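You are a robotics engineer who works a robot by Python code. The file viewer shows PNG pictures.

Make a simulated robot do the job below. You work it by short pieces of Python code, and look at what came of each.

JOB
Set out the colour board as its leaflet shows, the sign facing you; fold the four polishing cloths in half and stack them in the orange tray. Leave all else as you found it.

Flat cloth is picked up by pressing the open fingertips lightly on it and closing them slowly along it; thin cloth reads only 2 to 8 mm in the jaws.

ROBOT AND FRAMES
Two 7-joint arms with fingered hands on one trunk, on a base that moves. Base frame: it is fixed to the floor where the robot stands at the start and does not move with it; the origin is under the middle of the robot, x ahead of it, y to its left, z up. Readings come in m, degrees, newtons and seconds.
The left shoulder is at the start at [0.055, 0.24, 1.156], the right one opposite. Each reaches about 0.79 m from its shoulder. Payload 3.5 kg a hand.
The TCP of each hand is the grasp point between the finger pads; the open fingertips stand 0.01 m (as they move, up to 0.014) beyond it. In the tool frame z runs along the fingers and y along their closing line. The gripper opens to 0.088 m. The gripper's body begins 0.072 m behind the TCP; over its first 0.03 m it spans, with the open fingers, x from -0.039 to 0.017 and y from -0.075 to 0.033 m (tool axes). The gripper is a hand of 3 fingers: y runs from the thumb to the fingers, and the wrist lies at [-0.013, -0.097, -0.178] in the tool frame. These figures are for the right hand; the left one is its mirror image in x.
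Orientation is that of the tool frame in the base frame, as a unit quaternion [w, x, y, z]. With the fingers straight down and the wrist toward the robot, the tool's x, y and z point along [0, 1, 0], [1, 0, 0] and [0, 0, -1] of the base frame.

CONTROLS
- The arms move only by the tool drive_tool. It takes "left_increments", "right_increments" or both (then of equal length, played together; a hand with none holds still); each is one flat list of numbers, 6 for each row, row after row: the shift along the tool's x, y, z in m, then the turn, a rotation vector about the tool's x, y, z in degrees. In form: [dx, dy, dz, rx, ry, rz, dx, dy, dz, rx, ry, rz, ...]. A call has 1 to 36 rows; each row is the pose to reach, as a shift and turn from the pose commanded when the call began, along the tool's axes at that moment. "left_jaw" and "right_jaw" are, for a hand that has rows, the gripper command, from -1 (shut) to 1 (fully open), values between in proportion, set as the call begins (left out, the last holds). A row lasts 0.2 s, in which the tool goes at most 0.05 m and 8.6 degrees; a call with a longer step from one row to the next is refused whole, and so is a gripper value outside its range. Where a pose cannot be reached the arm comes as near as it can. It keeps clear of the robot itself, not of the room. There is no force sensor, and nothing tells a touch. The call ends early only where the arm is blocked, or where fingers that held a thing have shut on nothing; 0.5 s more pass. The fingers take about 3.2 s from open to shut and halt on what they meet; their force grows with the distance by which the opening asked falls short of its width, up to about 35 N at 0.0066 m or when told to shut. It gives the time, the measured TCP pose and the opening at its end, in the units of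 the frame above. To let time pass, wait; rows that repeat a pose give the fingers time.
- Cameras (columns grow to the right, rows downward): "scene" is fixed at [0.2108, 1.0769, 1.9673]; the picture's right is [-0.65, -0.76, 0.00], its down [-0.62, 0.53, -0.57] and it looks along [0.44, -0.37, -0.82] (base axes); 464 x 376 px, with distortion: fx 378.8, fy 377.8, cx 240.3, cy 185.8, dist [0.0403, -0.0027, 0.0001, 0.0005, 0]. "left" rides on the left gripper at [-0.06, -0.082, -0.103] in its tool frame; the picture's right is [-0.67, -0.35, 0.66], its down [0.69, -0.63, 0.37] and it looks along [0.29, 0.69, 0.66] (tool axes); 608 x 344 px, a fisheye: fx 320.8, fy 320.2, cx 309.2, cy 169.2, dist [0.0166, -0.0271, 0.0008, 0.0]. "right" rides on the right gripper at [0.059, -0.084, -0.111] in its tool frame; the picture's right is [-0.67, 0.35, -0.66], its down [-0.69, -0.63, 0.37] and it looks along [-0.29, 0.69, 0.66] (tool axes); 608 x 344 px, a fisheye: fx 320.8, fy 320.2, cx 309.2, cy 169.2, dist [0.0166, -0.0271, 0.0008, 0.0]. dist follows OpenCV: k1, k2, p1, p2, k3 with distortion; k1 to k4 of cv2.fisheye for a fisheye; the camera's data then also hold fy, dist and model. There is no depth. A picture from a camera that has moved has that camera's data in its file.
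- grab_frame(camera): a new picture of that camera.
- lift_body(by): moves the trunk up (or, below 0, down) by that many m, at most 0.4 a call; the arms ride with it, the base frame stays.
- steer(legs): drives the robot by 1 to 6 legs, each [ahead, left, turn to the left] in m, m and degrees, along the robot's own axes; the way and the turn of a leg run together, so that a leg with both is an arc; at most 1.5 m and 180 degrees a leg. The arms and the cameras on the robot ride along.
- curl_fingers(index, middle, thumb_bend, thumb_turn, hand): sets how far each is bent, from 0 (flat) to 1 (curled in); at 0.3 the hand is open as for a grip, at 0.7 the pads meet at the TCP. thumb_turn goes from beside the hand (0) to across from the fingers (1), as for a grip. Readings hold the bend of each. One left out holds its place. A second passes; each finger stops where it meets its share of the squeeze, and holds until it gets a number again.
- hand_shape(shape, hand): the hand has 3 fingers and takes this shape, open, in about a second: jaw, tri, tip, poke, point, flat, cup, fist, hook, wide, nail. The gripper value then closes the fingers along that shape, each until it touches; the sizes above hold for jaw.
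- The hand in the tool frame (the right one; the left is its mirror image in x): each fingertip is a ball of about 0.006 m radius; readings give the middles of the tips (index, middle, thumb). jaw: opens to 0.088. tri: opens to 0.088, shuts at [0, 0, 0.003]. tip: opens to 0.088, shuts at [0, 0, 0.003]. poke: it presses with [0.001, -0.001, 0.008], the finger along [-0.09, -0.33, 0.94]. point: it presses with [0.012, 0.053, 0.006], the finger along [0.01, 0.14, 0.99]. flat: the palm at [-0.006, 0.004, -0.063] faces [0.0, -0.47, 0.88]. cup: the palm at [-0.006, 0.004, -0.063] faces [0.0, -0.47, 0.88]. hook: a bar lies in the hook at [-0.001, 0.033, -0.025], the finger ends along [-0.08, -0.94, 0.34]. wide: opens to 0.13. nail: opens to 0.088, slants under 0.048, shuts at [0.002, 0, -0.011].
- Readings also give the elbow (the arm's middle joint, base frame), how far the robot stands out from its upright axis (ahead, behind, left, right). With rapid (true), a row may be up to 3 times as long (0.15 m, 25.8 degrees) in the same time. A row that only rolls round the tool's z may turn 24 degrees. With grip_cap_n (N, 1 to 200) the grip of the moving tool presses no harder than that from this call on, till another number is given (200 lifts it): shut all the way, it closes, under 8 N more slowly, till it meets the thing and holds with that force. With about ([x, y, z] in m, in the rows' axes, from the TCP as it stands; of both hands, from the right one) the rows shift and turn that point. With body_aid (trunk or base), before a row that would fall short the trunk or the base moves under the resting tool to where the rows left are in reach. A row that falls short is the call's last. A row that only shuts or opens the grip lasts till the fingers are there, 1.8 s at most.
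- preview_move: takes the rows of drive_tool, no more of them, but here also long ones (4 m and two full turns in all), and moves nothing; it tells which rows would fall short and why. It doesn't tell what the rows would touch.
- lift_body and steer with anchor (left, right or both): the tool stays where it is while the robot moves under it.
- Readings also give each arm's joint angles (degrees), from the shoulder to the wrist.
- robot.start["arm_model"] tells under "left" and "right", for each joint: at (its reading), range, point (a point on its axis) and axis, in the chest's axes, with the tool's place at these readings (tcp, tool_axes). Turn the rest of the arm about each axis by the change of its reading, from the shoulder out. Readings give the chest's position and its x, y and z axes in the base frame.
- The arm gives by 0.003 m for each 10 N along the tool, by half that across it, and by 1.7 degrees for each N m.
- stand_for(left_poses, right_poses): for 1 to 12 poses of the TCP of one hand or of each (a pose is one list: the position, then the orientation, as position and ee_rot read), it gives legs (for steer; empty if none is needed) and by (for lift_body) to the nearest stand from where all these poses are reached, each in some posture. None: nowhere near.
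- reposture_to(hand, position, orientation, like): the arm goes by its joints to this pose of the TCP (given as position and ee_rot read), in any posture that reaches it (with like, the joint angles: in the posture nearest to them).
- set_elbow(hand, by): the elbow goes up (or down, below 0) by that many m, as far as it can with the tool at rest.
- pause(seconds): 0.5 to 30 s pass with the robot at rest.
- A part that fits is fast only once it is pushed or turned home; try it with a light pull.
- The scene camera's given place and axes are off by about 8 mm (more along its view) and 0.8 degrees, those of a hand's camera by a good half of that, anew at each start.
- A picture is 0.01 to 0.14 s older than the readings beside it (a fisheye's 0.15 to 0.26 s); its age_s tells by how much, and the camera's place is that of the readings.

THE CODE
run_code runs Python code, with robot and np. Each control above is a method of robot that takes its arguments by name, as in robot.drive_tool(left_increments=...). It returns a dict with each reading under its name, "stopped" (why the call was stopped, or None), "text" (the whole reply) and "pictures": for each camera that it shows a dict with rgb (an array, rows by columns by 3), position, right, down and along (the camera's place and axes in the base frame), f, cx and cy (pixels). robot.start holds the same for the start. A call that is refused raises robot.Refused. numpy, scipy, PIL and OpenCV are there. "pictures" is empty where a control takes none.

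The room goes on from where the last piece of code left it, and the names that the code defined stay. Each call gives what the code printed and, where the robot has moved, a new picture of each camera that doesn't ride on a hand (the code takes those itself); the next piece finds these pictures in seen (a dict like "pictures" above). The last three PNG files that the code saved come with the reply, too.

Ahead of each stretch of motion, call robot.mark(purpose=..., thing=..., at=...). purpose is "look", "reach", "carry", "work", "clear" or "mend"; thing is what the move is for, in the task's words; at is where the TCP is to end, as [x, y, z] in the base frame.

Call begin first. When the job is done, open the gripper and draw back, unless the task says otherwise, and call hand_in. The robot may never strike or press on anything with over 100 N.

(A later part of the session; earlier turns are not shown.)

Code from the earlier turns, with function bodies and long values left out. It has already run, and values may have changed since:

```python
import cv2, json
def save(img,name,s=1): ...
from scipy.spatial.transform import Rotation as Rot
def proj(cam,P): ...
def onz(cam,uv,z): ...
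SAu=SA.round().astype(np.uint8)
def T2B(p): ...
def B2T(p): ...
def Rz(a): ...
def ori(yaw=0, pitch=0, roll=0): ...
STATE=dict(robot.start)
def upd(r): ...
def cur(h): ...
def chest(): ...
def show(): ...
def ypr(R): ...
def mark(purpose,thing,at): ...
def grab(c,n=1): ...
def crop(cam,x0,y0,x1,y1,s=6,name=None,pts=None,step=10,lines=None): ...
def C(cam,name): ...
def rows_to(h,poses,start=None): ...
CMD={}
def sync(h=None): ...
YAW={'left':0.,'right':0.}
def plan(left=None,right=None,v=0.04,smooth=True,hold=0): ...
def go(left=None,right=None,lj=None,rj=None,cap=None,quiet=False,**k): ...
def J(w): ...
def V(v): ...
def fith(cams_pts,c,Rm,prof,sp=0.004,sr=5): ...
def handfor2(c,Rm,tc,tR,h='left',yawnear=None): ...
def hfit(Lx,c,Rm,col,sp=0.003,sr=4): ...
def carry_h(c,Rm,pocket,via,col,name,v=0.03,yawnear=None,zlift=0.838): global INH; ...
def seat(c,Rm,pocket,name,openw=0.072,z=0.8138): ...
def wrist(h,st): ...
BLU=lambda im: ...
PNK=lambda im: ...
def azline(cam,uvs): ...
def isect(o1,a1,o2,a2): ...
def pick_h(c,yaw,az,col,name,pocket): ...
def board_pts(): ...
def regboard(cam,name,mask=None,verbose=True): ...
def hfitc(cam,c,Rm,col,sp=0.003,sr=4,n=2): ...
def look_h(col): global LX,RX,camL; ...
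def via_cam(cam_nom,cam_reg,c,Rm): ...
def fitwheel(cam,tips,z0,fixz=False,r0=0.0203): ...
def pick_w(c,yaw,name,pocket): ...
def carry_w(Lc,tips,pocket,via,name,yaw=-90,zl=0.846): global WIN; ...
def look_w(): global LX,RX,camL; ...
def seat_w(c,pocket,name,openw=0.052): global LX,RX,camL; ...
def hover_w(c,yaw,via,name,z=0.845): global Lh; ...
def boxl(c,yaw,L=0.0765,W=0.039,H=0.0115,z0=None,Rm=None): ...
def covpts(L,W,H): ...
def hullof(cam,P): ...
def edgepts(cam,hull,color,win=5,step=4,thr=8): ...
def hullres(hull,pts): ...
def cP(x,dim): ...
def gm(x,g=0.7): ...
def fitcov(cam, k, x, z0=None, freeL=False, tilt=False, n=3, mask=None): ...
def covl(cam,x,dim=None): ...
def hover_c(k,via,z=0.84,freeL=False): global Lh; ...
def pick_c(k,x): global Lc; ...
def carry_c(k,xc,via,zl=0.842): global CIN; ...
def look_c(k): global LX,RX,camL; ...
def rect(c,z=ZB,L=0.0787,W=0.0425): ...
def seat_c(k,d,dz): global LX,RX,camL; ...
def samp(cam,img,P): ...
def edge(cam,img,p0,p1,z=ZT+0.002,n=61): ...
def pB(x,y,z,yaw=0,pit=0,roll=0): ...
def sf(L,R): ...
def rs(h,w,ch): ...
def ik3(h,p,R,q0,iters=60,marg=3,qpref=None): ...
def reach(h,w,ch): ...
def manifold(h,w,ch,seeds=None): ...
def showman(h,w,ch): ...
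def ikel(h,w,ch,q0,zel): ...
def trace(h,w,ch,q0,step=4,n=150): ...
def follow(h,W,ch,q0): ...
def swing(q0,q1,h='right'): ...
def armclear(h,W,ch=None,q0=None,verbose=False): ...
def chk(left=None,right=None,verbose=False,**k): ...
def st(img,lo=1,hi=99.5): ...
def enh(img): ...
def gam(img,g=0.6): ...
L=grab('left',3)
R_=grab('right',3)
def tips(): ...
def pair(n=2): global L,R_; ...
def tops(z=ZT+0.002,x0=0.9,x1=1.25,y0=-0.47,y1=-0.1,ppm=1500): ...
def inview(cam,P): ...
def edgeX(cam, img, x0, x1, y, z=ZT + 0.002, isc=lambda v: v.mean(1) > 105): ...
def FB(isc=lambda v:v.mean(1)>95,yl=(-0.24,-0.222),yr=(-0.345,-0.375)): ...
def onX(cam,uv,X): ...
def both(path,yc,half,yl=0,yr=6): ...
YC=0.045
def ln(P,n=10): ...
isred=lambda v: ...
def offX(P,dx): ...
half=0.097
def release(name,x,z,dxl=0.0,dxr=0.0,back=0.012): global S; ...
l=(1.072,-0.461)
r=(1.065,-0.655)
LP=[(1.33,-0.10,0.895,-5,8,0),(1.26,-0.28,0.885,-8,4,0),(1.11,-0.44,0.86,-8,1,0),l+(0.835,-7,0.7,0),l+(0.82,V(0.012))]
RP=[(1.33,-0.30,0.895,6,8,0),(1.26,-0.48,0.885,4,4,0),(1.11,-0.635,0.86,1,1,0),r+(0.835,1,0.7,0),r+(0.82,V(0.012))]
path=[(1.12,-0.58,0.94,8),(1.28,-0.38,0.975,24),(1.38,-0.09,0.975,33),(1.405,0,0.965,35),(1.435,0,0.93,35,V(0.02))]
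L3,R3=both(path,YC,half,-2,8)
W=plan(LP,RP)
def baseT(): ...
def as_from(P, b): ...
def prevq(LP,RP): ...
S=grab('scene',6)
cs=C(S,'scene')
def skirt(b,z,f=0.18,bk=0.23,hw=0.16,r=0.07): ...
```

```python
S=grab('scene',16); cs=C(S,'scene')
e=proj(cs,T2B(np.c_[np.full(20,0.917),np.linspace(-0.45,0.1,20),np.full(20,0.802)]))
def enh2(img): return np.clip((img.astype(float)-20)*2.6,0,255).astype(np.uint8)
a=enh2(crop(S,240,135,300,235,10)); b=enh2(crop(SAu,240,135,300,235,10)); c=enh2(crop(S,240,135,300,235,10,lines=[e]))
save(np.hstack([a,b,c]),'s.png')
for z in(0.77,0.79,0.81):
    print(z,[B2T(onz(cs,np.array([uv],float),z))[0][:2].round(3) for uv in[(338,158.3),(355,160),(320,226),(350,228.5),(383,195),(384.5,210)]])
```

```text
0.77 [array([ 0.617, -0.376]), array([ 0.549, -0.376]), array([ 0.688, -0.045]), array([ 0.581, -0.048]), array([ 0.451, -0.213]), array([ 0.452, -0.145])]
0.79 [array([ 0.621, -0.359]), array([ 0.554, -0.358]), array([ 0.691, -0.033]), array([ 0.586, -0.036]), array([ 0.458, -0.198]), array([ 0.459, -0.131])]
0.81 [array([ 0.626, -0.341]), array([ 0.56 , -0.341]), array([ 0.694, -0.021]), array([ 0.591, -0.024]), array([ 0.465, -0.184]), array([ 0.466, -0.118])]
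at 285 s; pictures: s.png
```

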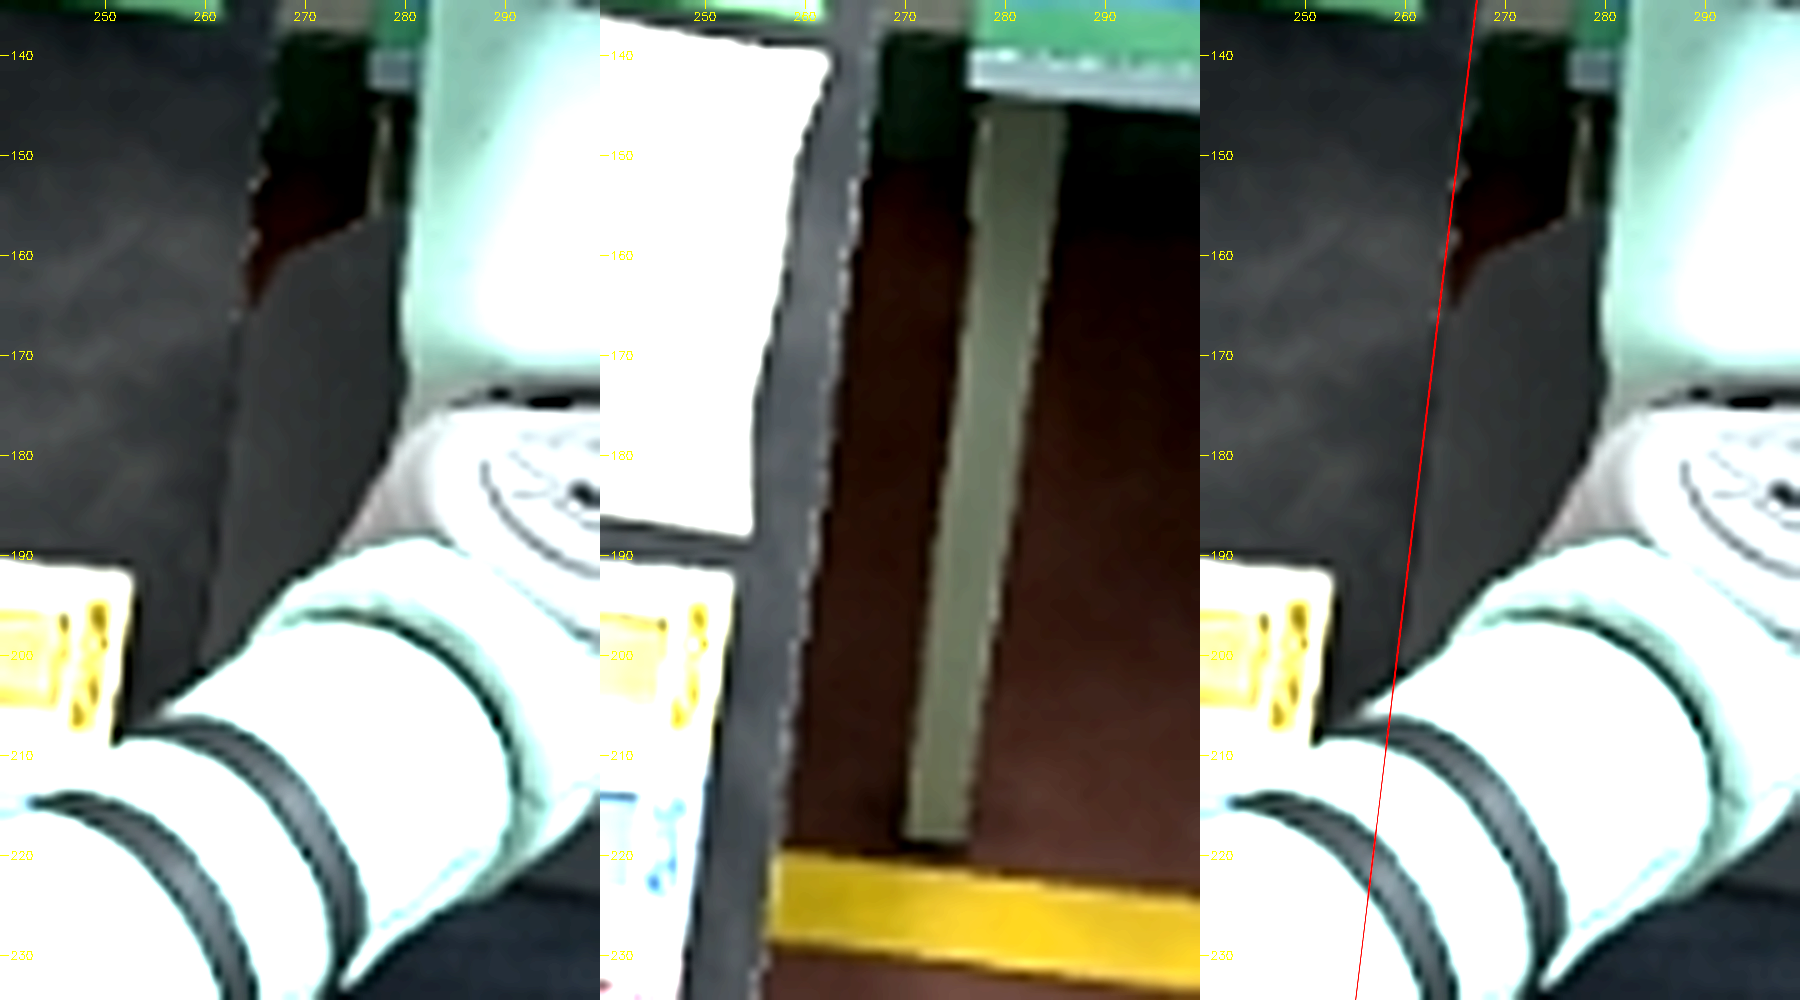

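```python
for b in[(0.685,-0.205,-15),(0.683,-0.203,-18),(0.68,-0.20,-21)]:
    P=skirt(b,0.8,f=0.207,bk=0.25,r=0.08); print(b,'skirt',P[:,0].max().round(3),P[:,1].min().round(3))
    for nm,(l_,r_) in dict(green=((1.072,-0.461),(1.065,-0.655)),teal=((1.346,-0.463),(1.339,-0.657))).items():
        Lq=as_from([(1.30,-0.25,0.895,-8,5,0),l_+(0.87,-8,0,0),l_+(0.809,-8,0.7,0),l_+(0.88,-8,8,0)],b); Rq=as_from([(1.30,-0.45,0.895,0,5,0),r_+(0.87,0,0,0),r_+(0.809,0,0.7,0),r_+(0.88,0,8,0)],b)
        print('  ',nm,prevq(Lq,Rq))
for b in[(0.70,-0.18,0),(0.70,-0.16,0)]:
    Lq=as_from([(1.40,0.142,0.965,-2,35,0),(1.435,0.142,0.93,-2,35,0),(1.34,0.142,0.845,-2,5,0)],b); Rq=as_from([(1.40,-0.052,0.965,8,35,0),(1.435,-0.052,0.93,8,35,0),(1.34,-0.052,0.845,8,5,0)],b)
    print(b,'tray',prevq(Lq,Rq))
```

```text
(0.685, -0.205, -15) skirt 0.908 -0.395
   green 18 every row is in reach

   teal 16 every row is in reach

(0.683, -0.203, -18) skirt 0.908 -0.398
   green 17 every row is in reach

   teal 15 every row is in reach

(0.68, -0.2, -21) skirt 0.907 -0.4
   green 17 every row is in reach

   teal 14 every row is in reach

(0.7, -0.18, 0) tray 10 every row is in reach

(0.7, -0.16, 0) tray 10 every row is in reach
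at 285 s; pictures: scene
```

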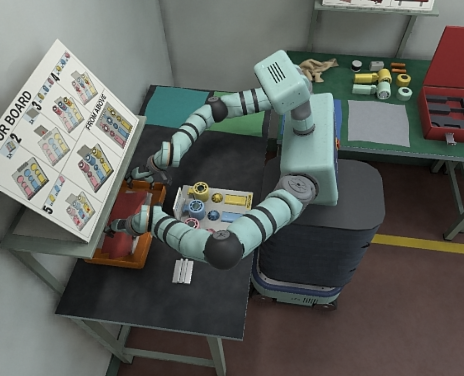

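```python
def steer_to(b):
    b0=baseT(); d=b[2]-b0[2]; v=Rz(-(b0[2]+d/2))@np.array([b[0]-b0[0],b[1]-b0[1],0])
    r=upd(robot.steer(legs=[[float(v[0]),float(v[1]),float(d)]])); print(r['stopped']); sync()
    for h in YAW: YAW[h]=ypr(cur(h)[1])[0]
    show()
mark('reach','green polishing cloth',l+(0.809,))
LP=[(1.32,-0.02,0.895,0,8,0),(1.25,-0.19,0.895,3,4,0)]; RP=[(1.32,-0.215,0.895,8,8,0),(1.28,-0.39,0.895,10,4,0)]
r_=chk(left=LP,right=RP)
if 'every row' in r_['text']:
    go(left=LP,right=RP,lj=1,rj=1,v=0.04)
    steer_to((0.683,-0.20,-16.5))
```

```text
left {'sign': (0.055, 'flange', 5), 'hous': (0.086, 'flange', 6), 'shelf': (0.06, 'fore', 0), 'table': (0.144, 'knuckle', 9)} maxerr 0.0002 elbow zmin 1.172
right {'sign': (0.057, 'cam', 0), 'hous': (0.094, 'cam', 2), 'shelf': (0.059, 'fore', 0), 'table': (0.134, 'upper', 4)} maxerr 0.0001 elbow zmin 0.992
10 rows: every row is in reach
left 
Traceback (most recent call last):
  File "code159", line 10, in <module>
    go(left=LP,right=RP,lj=1,rj=1,v=0.04)
    ~~^^^^^^^^^^^^^^^^^^^^^^^^^^^^^^^^^^^
  File "code16", line 50, in go
    p,R=cur(h); print(h,'at',p,ypr(R),'err mm',((p-CMD[h][0])*1000).round(1),'w',STATE[h+'_gripper_width'],'q',np.round(STATE[h+'_joint angles']),'elb',B2T(STATE[h+'_elbow']).round(2),'t',STATE['time'])
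        ~~~^^^
  File "code7", line 10, in cur
    return B2T(STATE[h+'_position']), RT.T@Rq(STATE[h+'_ee_rot'])
                                           ~~^^^^^^^^^^^^^^^^^^^^
TypeError: 'list' object is not callable
at 288 s; pictures: scene
```

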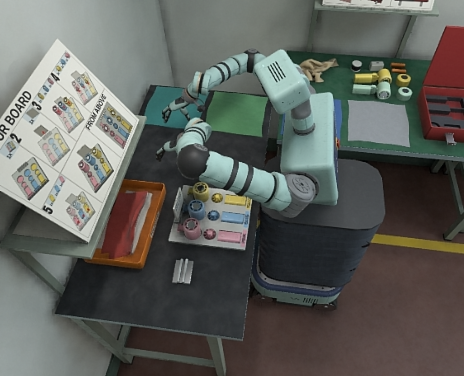

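```python
def Rq(q): return Rot.from_quat([q[1],q[2],q[3],q[0]]).as_matrix()
show()
steer_to((0.683,-0.20,-16.5))
l=(1.072,-0.461); r=(1.065,-0.655)
LP=[(1.10,-0.44,0.865,-8,1,0),l+(0.835,-7,0.7,0),l+(0.82,V(0.012))]
RP=[(1.09,-0.63,0.865,0,1,0),r+(0.835,1,0.7,0),r+(0.82,V(0.012))]
r_=chk(left=LP+[l+(0.809,),l+(0.9,),(1.14,-0.42,0.95,-12,10,0)],right=RP+[r+(0.809,),r+(0.9,),(1.10,-0.61,0.95,-6,10,0)])
```

```text
t 287.7 base T [ 0.7083 -0.1898] -0.2 chest [ 0.7595 -0.1912  1.0525] pitch 15.4 [-0.137, 0.317] [0.64, 0.26, 0.32, 0.53]
left [ 1.2505 -0.19    0.8941] ypr [ 3.   4.2 -0.1] w 0.0831 elbow [1.083 0.061 1.212] [132.8, 38.1, -110.0, 108.9, 88.7, -75.4, 132.2]
right [ 1.2809 -0.3897  0.8938] ypr [10.2  4.1 -0.2] w 0.0853 elbow [ 1.0115 -0.6521  1.012 ] [69.5, 67.4, -42.3, 116.7, 80.8, -90.0, 78.6]
None
t 289.4 base T [ 0.6817 -0.2007] -16.5 chest [ 0.7316 -0.2167  1.0525] pitch 15.4 [-0.137, 0.317] [0.64, 0.26, 0.32, 0.53]
left [ 1.2036 -0.3533  0.8945] ypr [-13.3   4.1  -0.1] w 0.0831 elbow [ 1.1136 -0.0654  1.212 ] [132.8, 38.1, -110.0, 108.8, 88.7, -75.4, 132.1]
right [ 1.1764 -0.5536  0.8941] ypr [-6.1  4.2 -0.2] w 0.0853 elbow [ 0.8446 -0.7297  1.012 ] [69.5, 67.4, -42.3, 116.7, 80.7, -90.0, 78.6]
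left {'sign': (0.246, 'fore', 0), 'hous': (0.224, 'flange', 0), 'shelf': (0.122, 'upper', 0), 'table': (0.073, 'knuckle', 5)} maxerr 0.0001 elbow zmin 1.172
right {'sign': (0.45, 'cam', 0), 'hous': (0.385, 'cam', 0), 'shelf': (0.416, 'cam', 0), 'table': (0.073, 'knuckle', 5)} maxerr 0.0001 elbow zmin 1.014
12 rows: every row is in reach
left
at 289 s; pictures: scene
```

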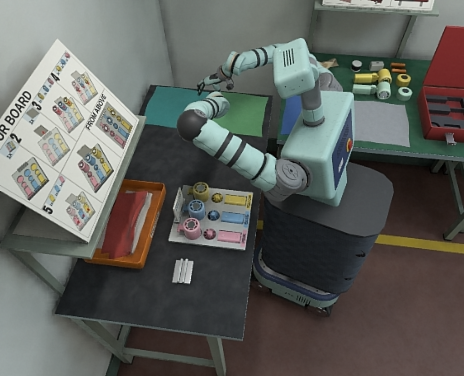

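```python
go(left=LP,right=RP,v=0.03,hold=1,cap=20); tips()
save(pair(3),'a.png'); S=grab('scene',4); tops(x0=0.9,x1=1.25,y0=-0.74,y1=-0.37)
isg=lambda v:((v[:,1]-v[:,0])>18)&((v[:,1]-v[:,2])>12)
_=FB(isc=isg,yl=(-0.515,-0.48),yr=(-0.59,-0.64))
```

```text
left at [ 1.0719 -0.4612  0.8197] [-7.2  0.7 -0.1] err mm [-0.1 -0.2 -0.3] w 0.0831 q [124.   8. -99.  94.  99. -97. 155.] elb [ 1.08 -0.2   1.13] t 291.9
right at [ 1.0654 -0.6549  0.8199] [ 0.7  0.7 -0.1] err mm [ 0.4  0.1 -0.1] w 0.0853 q [ 37.  94. -31. 123.  80. -53.  49.] elb [ 0.7  -0.76  1.06] t 291.9
  tips [[-0.0054, 0.0487, 0.0021], [0.0094, 0.0506, 0.0029], [-0.0009, -0.0507, 0.0009]] [[0.0042, 0.0492, 0.0031], [-0.0087, 0.05, 0.0018], [-0.0008, -0.0504, 0.0007]]
left front 0.9469 thumb 1.0215 F 75 | fingers 1.1214 back 1.1864 B 65 | span 239
right front nan thumb 1.0150 F nan | fingers 1.1151 back 1.1854 B 70 | span nan
at 292 s; pictures: scene, a.png, t.png
```

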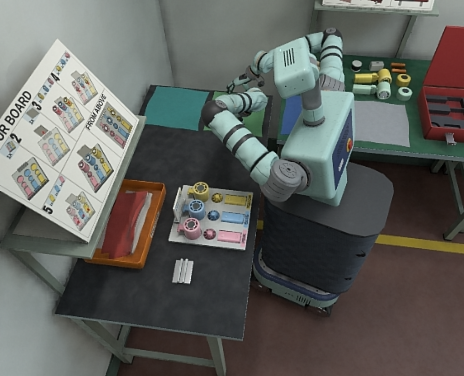

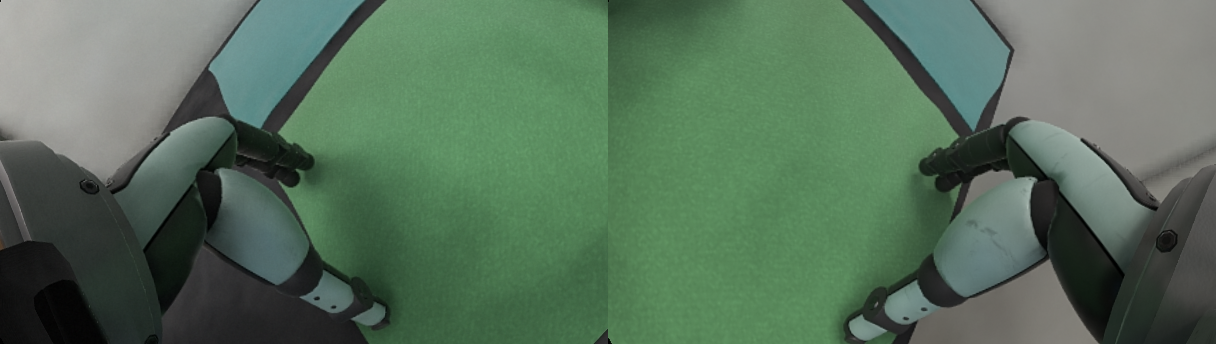

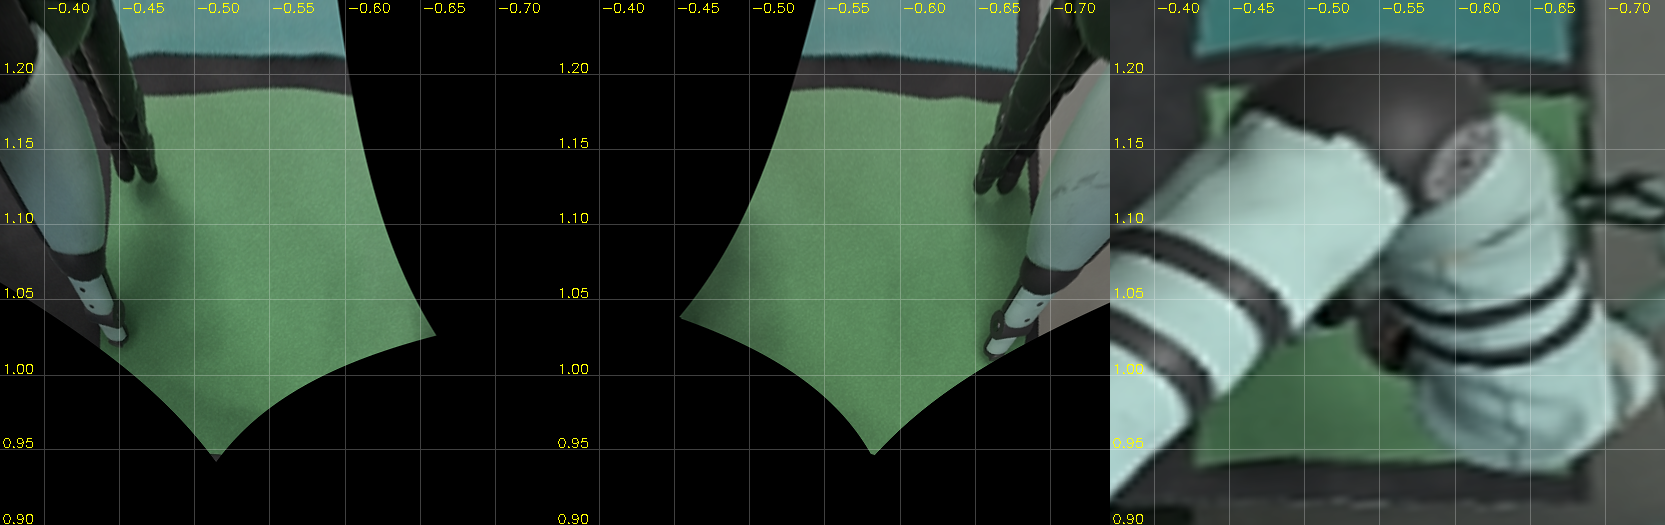

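```python
l=(1.071,-0.462); r=(1.065,-0.655)
go(left=[l+(0.8085,)],right=[r+(0.8085,)],v=0.004,smooth=False); tips()
pair(3); _=FB(isc=isg,yl=(-0.51,-0.48),yr=(-0.585,-0.64))
```

```text
left at [ 1.0714 -0.462   0.8098] [-7.2  0.9 -0. ] err mm [0.4 0.  1.3] w 0.0831 q [ 123.    7. -100.   93.   98.  -96.  156.] elb [ 1.08 -0.2   1.12] t 293.0
right at [ 1.0654 -0.6544  0.8095] [ 0.7  0.8 -0.1] err mm [0.4 0.6 1. ] w 0.0853 q [ 36.  93. -32. 122.  77. -52.  50.] elb [ 0.7  -0.76  1.05] t 293.0
  tips [[-0.0054, 0.0487, 0.0021], [0.0094, 0.0506, 0.0029], [-0.0009, -0.0507, 0.0009]] [[0.0042, 0.0492, 0.0031], [-0.0087, 0.05, 0.0018], [-0.0008, -0.0504, 0.0007]]
left front nan thumb 1.0210 F nan | fingers 1.1210 back 1.1894 B 68 | span nan
right front nan thumb 1.0150 F nan | fingers 1.1150 back 1.1879 B 73 | span nan
at 293 s; pictures: scene
```

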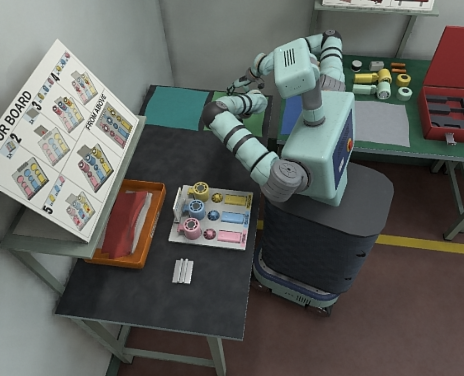

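```python
mark('work','green polishing cloth',l+(0.809,))
go(left=[l+(0.8088,)],right=[r+(0.8085,)],lj=J(0.05),rj=J(0.05),cap=22,hold=6); tips()
save(pair(3),'a.png'); _=FB(isc=isg,yl=(-0.508,-0.48),yr=(-0.592,-0.64)); S=grab('scene',4); tops(x0=0.9,x1=1.25,y0=-0.74,y1=-0.37)
```

```text
STOPPED: stopped in row 3 (right hand): the held thing left the tool; the commanded pose is now the measured one
time: 295.2
left_position: [1.1075, 0.3685, 0.8101]
left_ee_rot: [0.004, 0.466, 0.885, 0.006]
left_gripper_width: 0.018
left_shape: jaw
left_bend: [0.68, 0.63, 0.62, 1.0]
left_fingertips: [[-0.0038, 0.0097, 0.0022], [0.0092, 0.0147, 0.0026], [-0.0005, -0.0128, 0.0011]]
left_joint angles: [122.9, 7.6, -99.6, 92.8, 98.1, -96.4, 155.6]
left_elbow: [0.941, 0.567, 1.122]
right_position: [1.2314, 0.2206, 0.8106]
right_ee_rot: [0.003, 0.404, 0.915, 0.004]
right_gripper_width: 0.0552
right_shape: jaw
right_bend: [0.46, 0.47, 0.43, 0.99]
right_fingertips: [[0.0049, 0.0314, 0.0034], [-0.0094, 0.032, 0.003], [0.0005, -0.0382, 0.0022]]
right_joint angles: [36.1, 92.7, -31.9, 122.4, 77.9, -52.4, 49.6]
right_elbow: [1.029, -0.102, 1.053]
left joints allow a turn about the tool's z of: [190.0, 0.0]
right joints allow a turn about the tool's z of: [80.0, -130.0]
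trunk travel left (down, up): [-0.137, 0.317]
robot x, y, heading: [0.6425, 0.3037, 25.2]
stands out: [0.56, 0.26, 0.31, 0.6]
chest position: [0.6902, 0.3244, 1.0523]
chest axes: [[0.8723, 0.4106, -0.2656], [-0.4255, 0.905, 0.0018], [0.241, 0.1115, 0.9641]]
stopped in row 3 (right hand): the held thing left the tool; the commanded pose is now the measured one
left at [ 1.072  -0.4616  0.8101] [-7.2  0.8 -0.1] err mm [1.  0.4 1.3] w 0.018 q [ 123.    8. -100.   93.   98.  -96.  156.] elb [ 1.08 -0.2   1.12] t 295.2
right at [ 1.0662 -0.6545  0.8106] [ 0.7  0.6 -0.1] err mm [1.2 0.5 2.1] w 0.0552 q [ 36.  93. -32. 122.  78. -52.  50.] elb [ 0.7  -0.76  1.05] t 295.2
  tips [[-0.0038, 0.0097, 0.0022], [0.0092, 0.0147, 0.0026], [-0.0005, -0.0128, 0.0011]] [[0.0049, 0.0314, 0.0034], [-0.0094, 0.032, 0.003], [0.0005, -0.0382, 0.0022]]
left front 0.9765 thumb 1.0593 F 83 | fingers 1.0845 back 1.1760 B 92 | span 199
right front 0.9732 thumb 1.0280 F 55 | fingers 1.0979 back 1.1827 B 85 | span 209
at 296 s; pictures: scene, a.png, t.png
```

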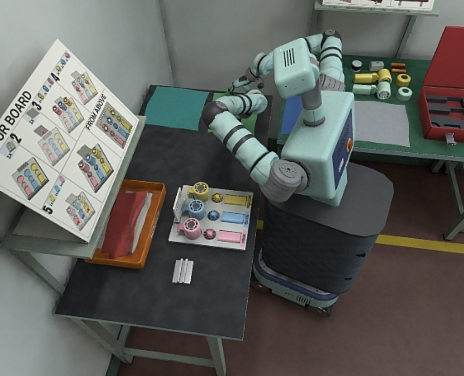

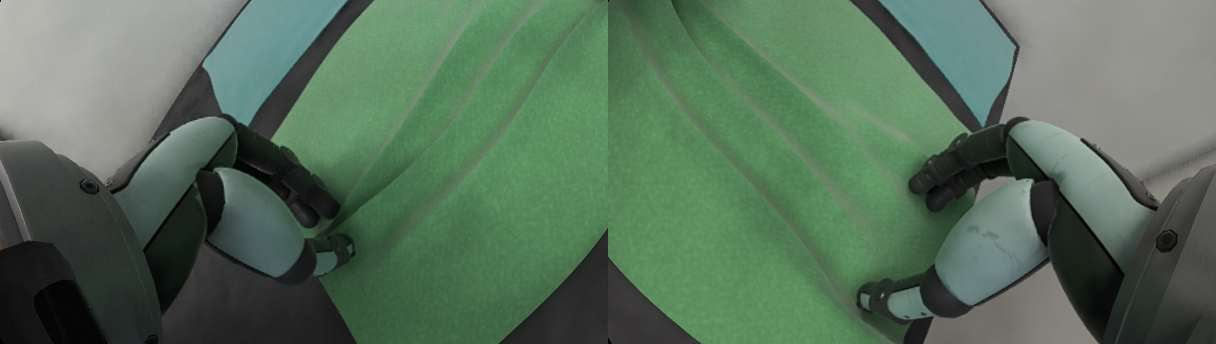

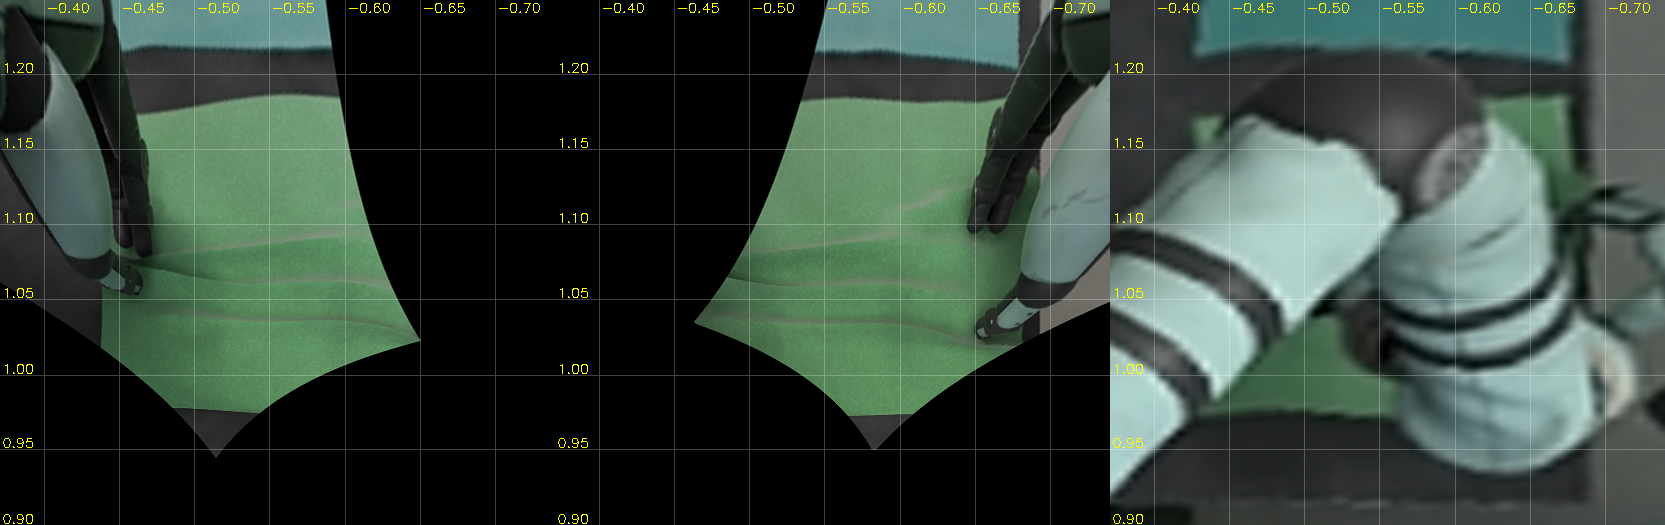

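```python
sync()
def fing():
    r=robot.preview_move(left_increments=[0.]*6,right_increments=[0.]*6); import re,ast
    for h in('left','right'):
        m=re.search(h+r' fingertips at the last pose, as now bent \(base frame\): (\[\[.*?\]\])',r['text']); t=B2T(np.array(ast.literal_eval(m.group(1)))); print(h,t.round(3).tolist())
fing(); save(pair(4),'a.png'); S=grab('scene',4); tops(x0=0.9,x1=1.25,y0=-0.74,y1=-0.37)
save(gam(np.hstack([crop(L,270,150,450,330,4),crop(R_,190,150,370,330,4)]),0.8),'h.png')
```

```text
left [[1.08, -0.467, 0.807], [1.086, -0.454, 0.806], [1.06, -0.461, 0.808]]
right [[1.097, -0.649, 0.808], [1.098, -0.663, 0.808], [1.032, -0.656, 0.808]]
at 296 s; pictures: scene, a.png, t.png, h.png
```

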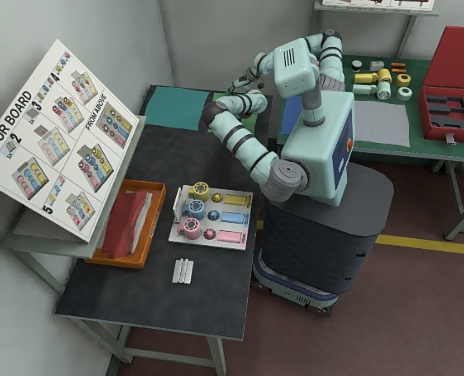

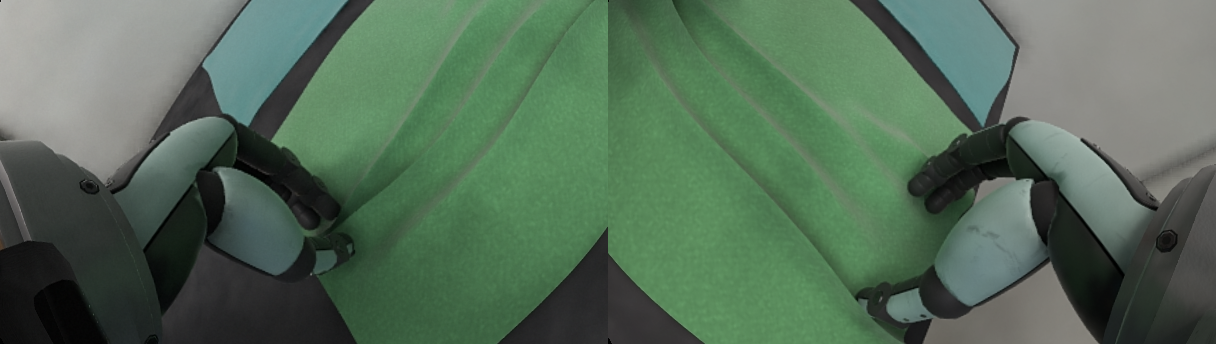

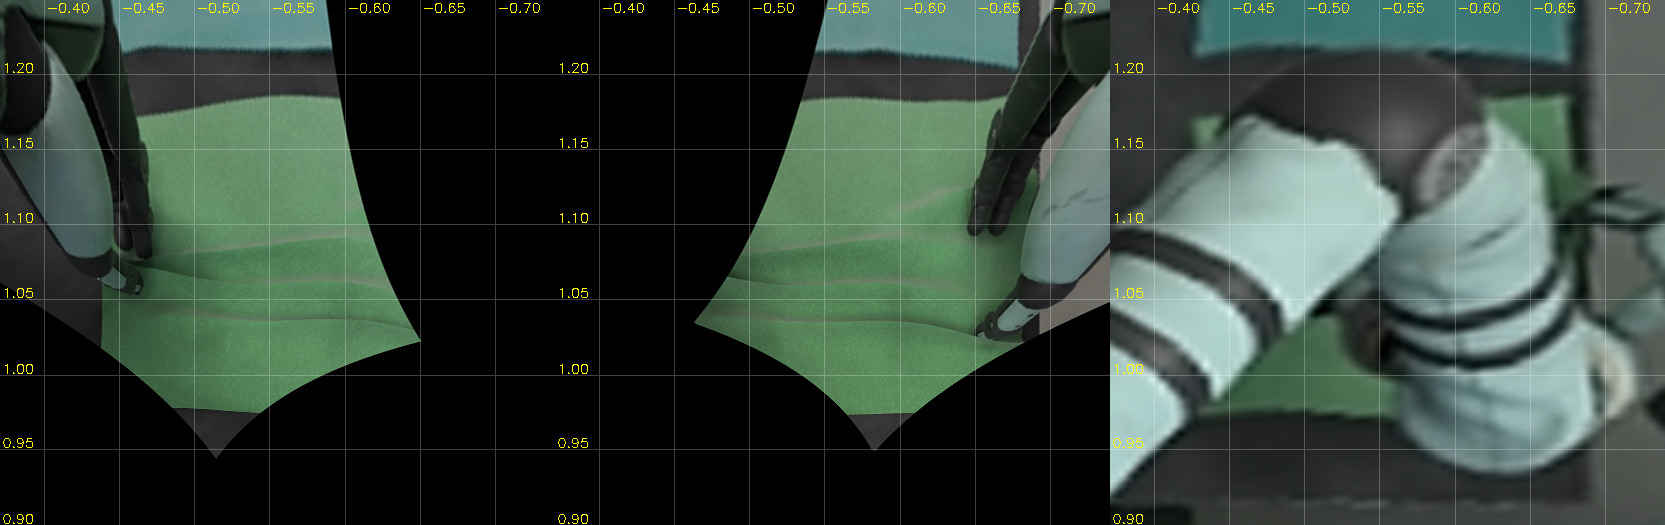

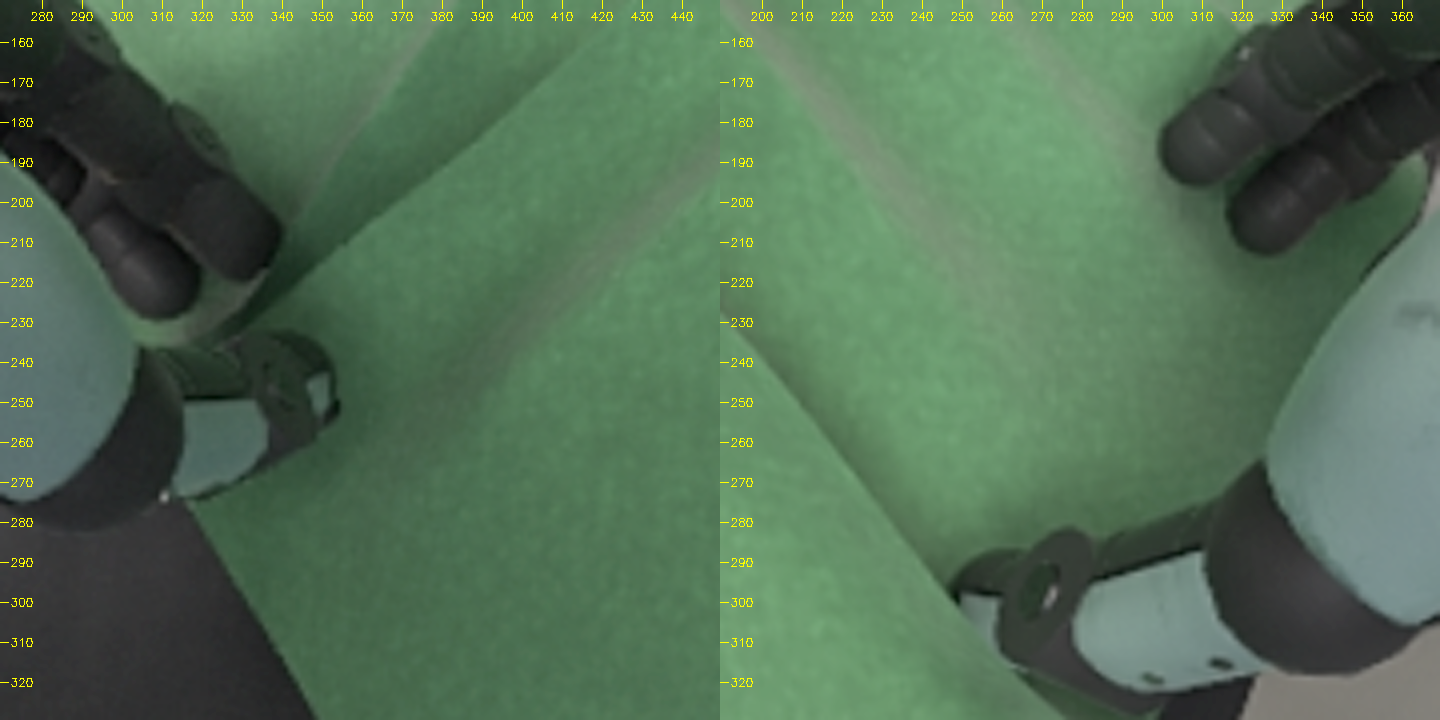

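```python
go(left=[(1.075,-0.462,0.809,-7,0.7,0)],right=[(1.066,-0.655,0.8088,1,0.7,0)],lj=-1,rj=-1,cap=12,v=0.002,smooth=False,hold=9); tips()
pair(3); _=FB(isc=isg,yl=(-0.505,-0.48),yr=(-0.60,-0.64)); S=grab('scene',4); tops(x0=0.9,x1=1.25,y0=-0.74,y1=-0.37)
save(gam(np.hstack([crop(L,280,160,420,300,5),crop(R_,210,160,350,300,5)]),0.8),'h.png')
```

```text
left at [ 1.074  -0.4617  0.8103] [-7.2  0.7 -0.1] err mm [-1.   0.3  1.3] w 0.0047 q [ 123.    8. -100.   92.   98.  -96.  155.] elb [ 1.08 -0.2   1.12] t 298.2
right at [ 1.0649 -0.6545  0.8105] [ 1.2  0.5 -0. ] err mm [-1.1  0.5  1.7] w 0.0056 q [ 36.  93. -32. 122.  79. -52.  48.] elb [ 0.7  -0.76  1.05] t 298.2
  tips [[-0.0059, 0.0041, 0.0032], [0.0089, 0.0051, 0.0015], [-0.001, -0.0087, 0.0025]] [[0.0062, -0.0005, 0.0025], [-0.0092, -0.0001, 0.0024], [0.0006, -0.0154, 0.0019]]
left front 0.9785 thumb 1.0652 F 87 | fingers 1.0787 back 1.1660 B 87 | span 187
right front 0.9749 thumb 1.0495 F 75 | fingers 1.0646 back 1.1639 B 99 | span 189
at 298 s; pictures: scene, t.png, h.png
```

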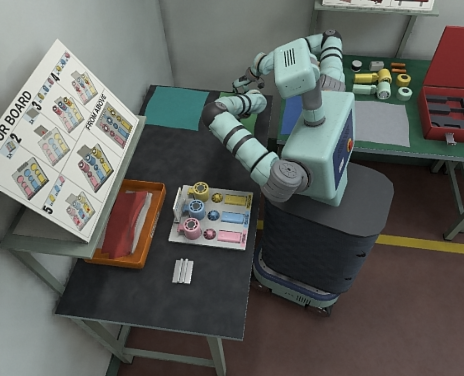

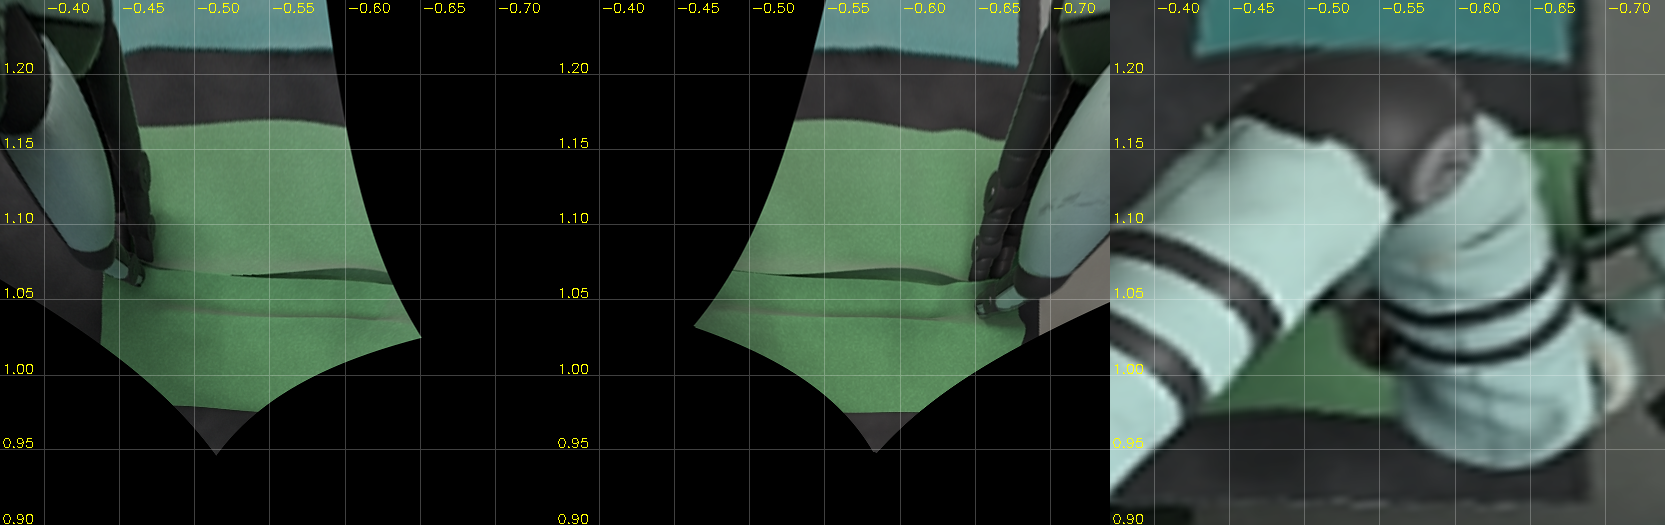

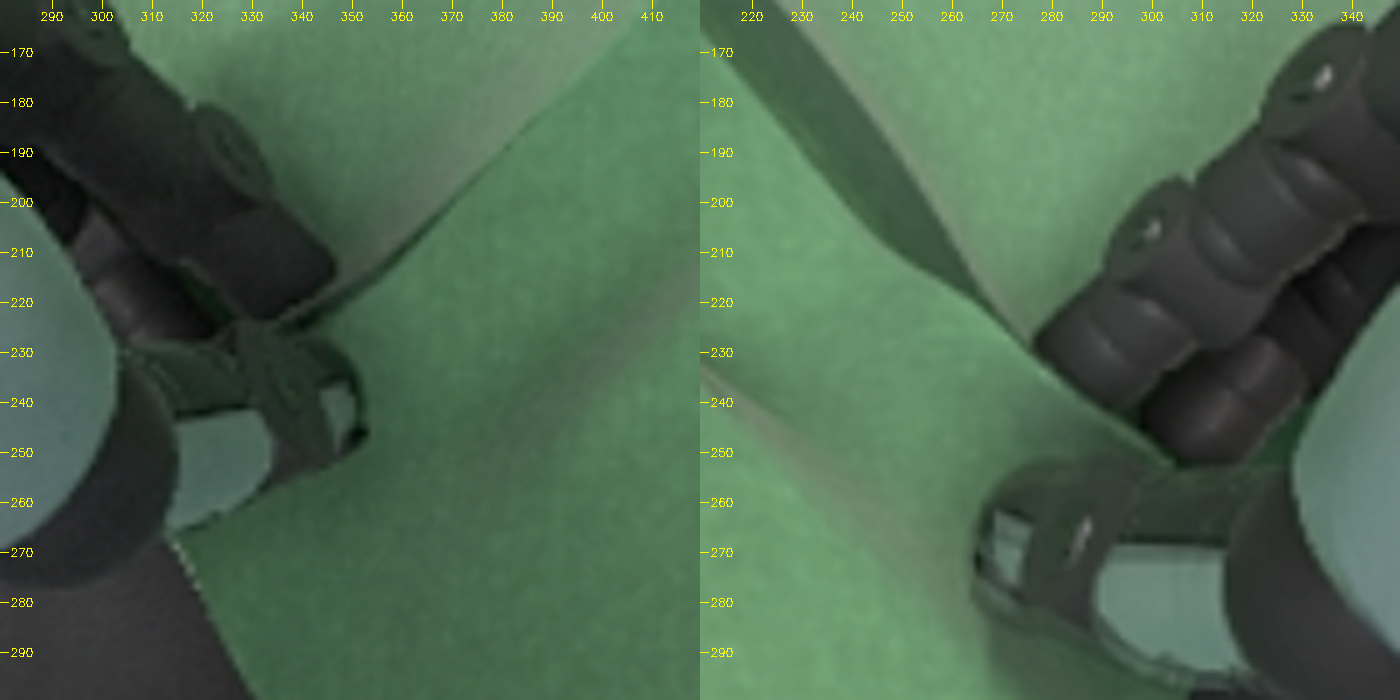

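```python
go(left=[(1.075,-0.462,0.818,V(0.003)),(1.075,-0.462,0.84,V(0.007))],right=[(1.066,-0.655,0.818,V(0.003)),(1.07,-0.655,0.84,V(0.007))],hold=1,cap=10); tips()
save(pair(3),'a.png'); S=grab('scene',4); tops(x0=0.9,x1=1.25,y0=-0.74,y1=-0.37)
_=FB(isc=isg,yl=(-0.505,-0.49),yr=(-0.60,-0.63))
```

```text
left at [ 1.0747 -0.4625  0.8389] [-7.2  0.7 -0.1] err mm [-0.3 -0.5 -1.1] w 0.0015 q [126.  10. -98.  94. 101. -98. 154.] elb [ 1.08 -0.2   1.14] t 300.7
right at [ 1.0695 -0.6553  0.8396] [ 1.2  0.6 -0.1] err mm [-0.5 -0.3 -0.4] w 0.0 q [ 39.  95. -31. 123.  84. -54.  48.] elb [ 0.7  -0.76  1.07] t 300.7
  tips [[-0.0063, 0.0033, 0.0031], [0.0098, 0.0036, 0.0024], [-0.0011, -0.0077, 0.0017]] [[0.0063, -0.002, 0.0021], [-0.0089, -0.0016, 0.0031], [0.0006, -0.0154, 0.0019]]
left front 0.9812 thumb 1.0670 F 86 | fingers 1.0784 back 1.1557 B 77 | span 174
right front 0.9765 thumb 1.0541 F 78 | fingers 1.0678 back 1.1550 B 87 | span 178
at 301 s; pictures: scene, a.png, t.png
```

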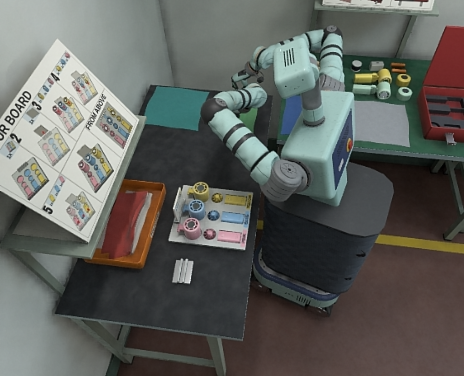

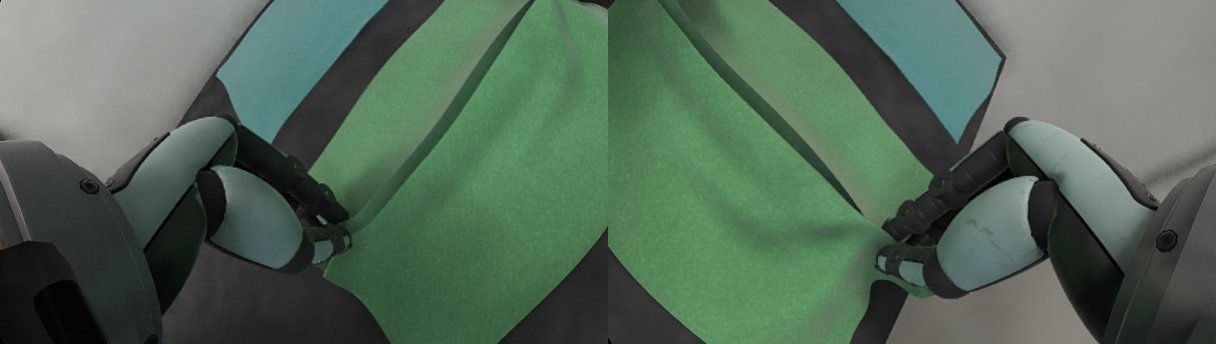

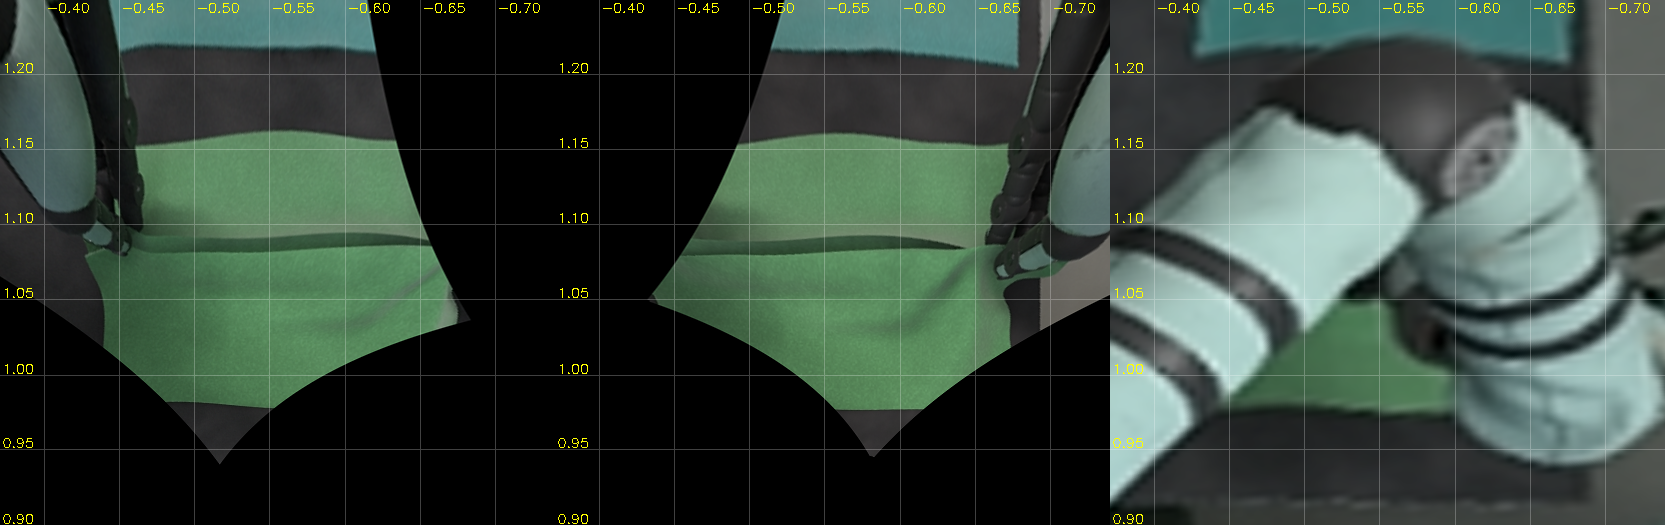

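```python
LP=[(1.078,-0.46,0.89,-7,1,0,V(0.015)),(1.10,-0.445,0.945,-9,6,0,V(0.02))]
RP=[(1.075,-0.654,0.89,0,1,0,V(0.015)),(1.088,-0.638,0.945,-3,6,0,V(0.02))]
r_=chk(left=LP,right=RP)
if 'every row' in r_['text']:
    go(left=LP,right=RP,hold=2); tips()
    a=pair(4); S=grab('scene',8); save(cv2.resize(a,None,fx=1.4,fy=1.4),'a.png'); crop(S,180,60,290,160,9,'s.png')
```

```text
left {'sign': (0.234, 'upper', 0), 'hous': (0.211, 'upper', 0), 'shelf': (0.147, 'upper', 7), 'table': (0.101, 'knuckle', 0)} maxerr 0.0 elbow zmin 1.149
right {'sign': (0.543, 'cam', 7), 'hous': (0.473, 'cam', 6), 'shelf': (0.493, 'cam', 7), 'table': (0.101, 'knuckle', 0)} maxerr 0.0001 elbow zmin 1.069
8 rows: every row is in reach
left 
left at [ 1.0996 -0.445   0.9438] [-8.7  6.  -0.2] err mm [-0.4 -0.  -1.2] w 0.0015 q [ 136.   20.  -93.   99.  108. -102.  149.] elb [ 1.08 -0.16  1.21] t 303.0
right at [ 1.0875 -0.6381  0.9447] [-2.8  6.2  0. ] err mm [-0.5 -0.1 -0.3] w 0.0 q [ 51.  99. -26. 125.  94. -65.  57.] elb [ 0.7  -0.75  1.1 ] t 303.0
  tips [[-0.0063, 0.0033, 0.0031], [0.0098, 0.0036, 0.0024], [-0.0011, -0.0077, 0.0017]] [[0.0063, -0.002, 0.0021], [-0.0089, -0.0016, 0.0031], [0.0011, -0.0138, 0.001]]
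at 303 s; pictures: scene, a.png, s.png
```

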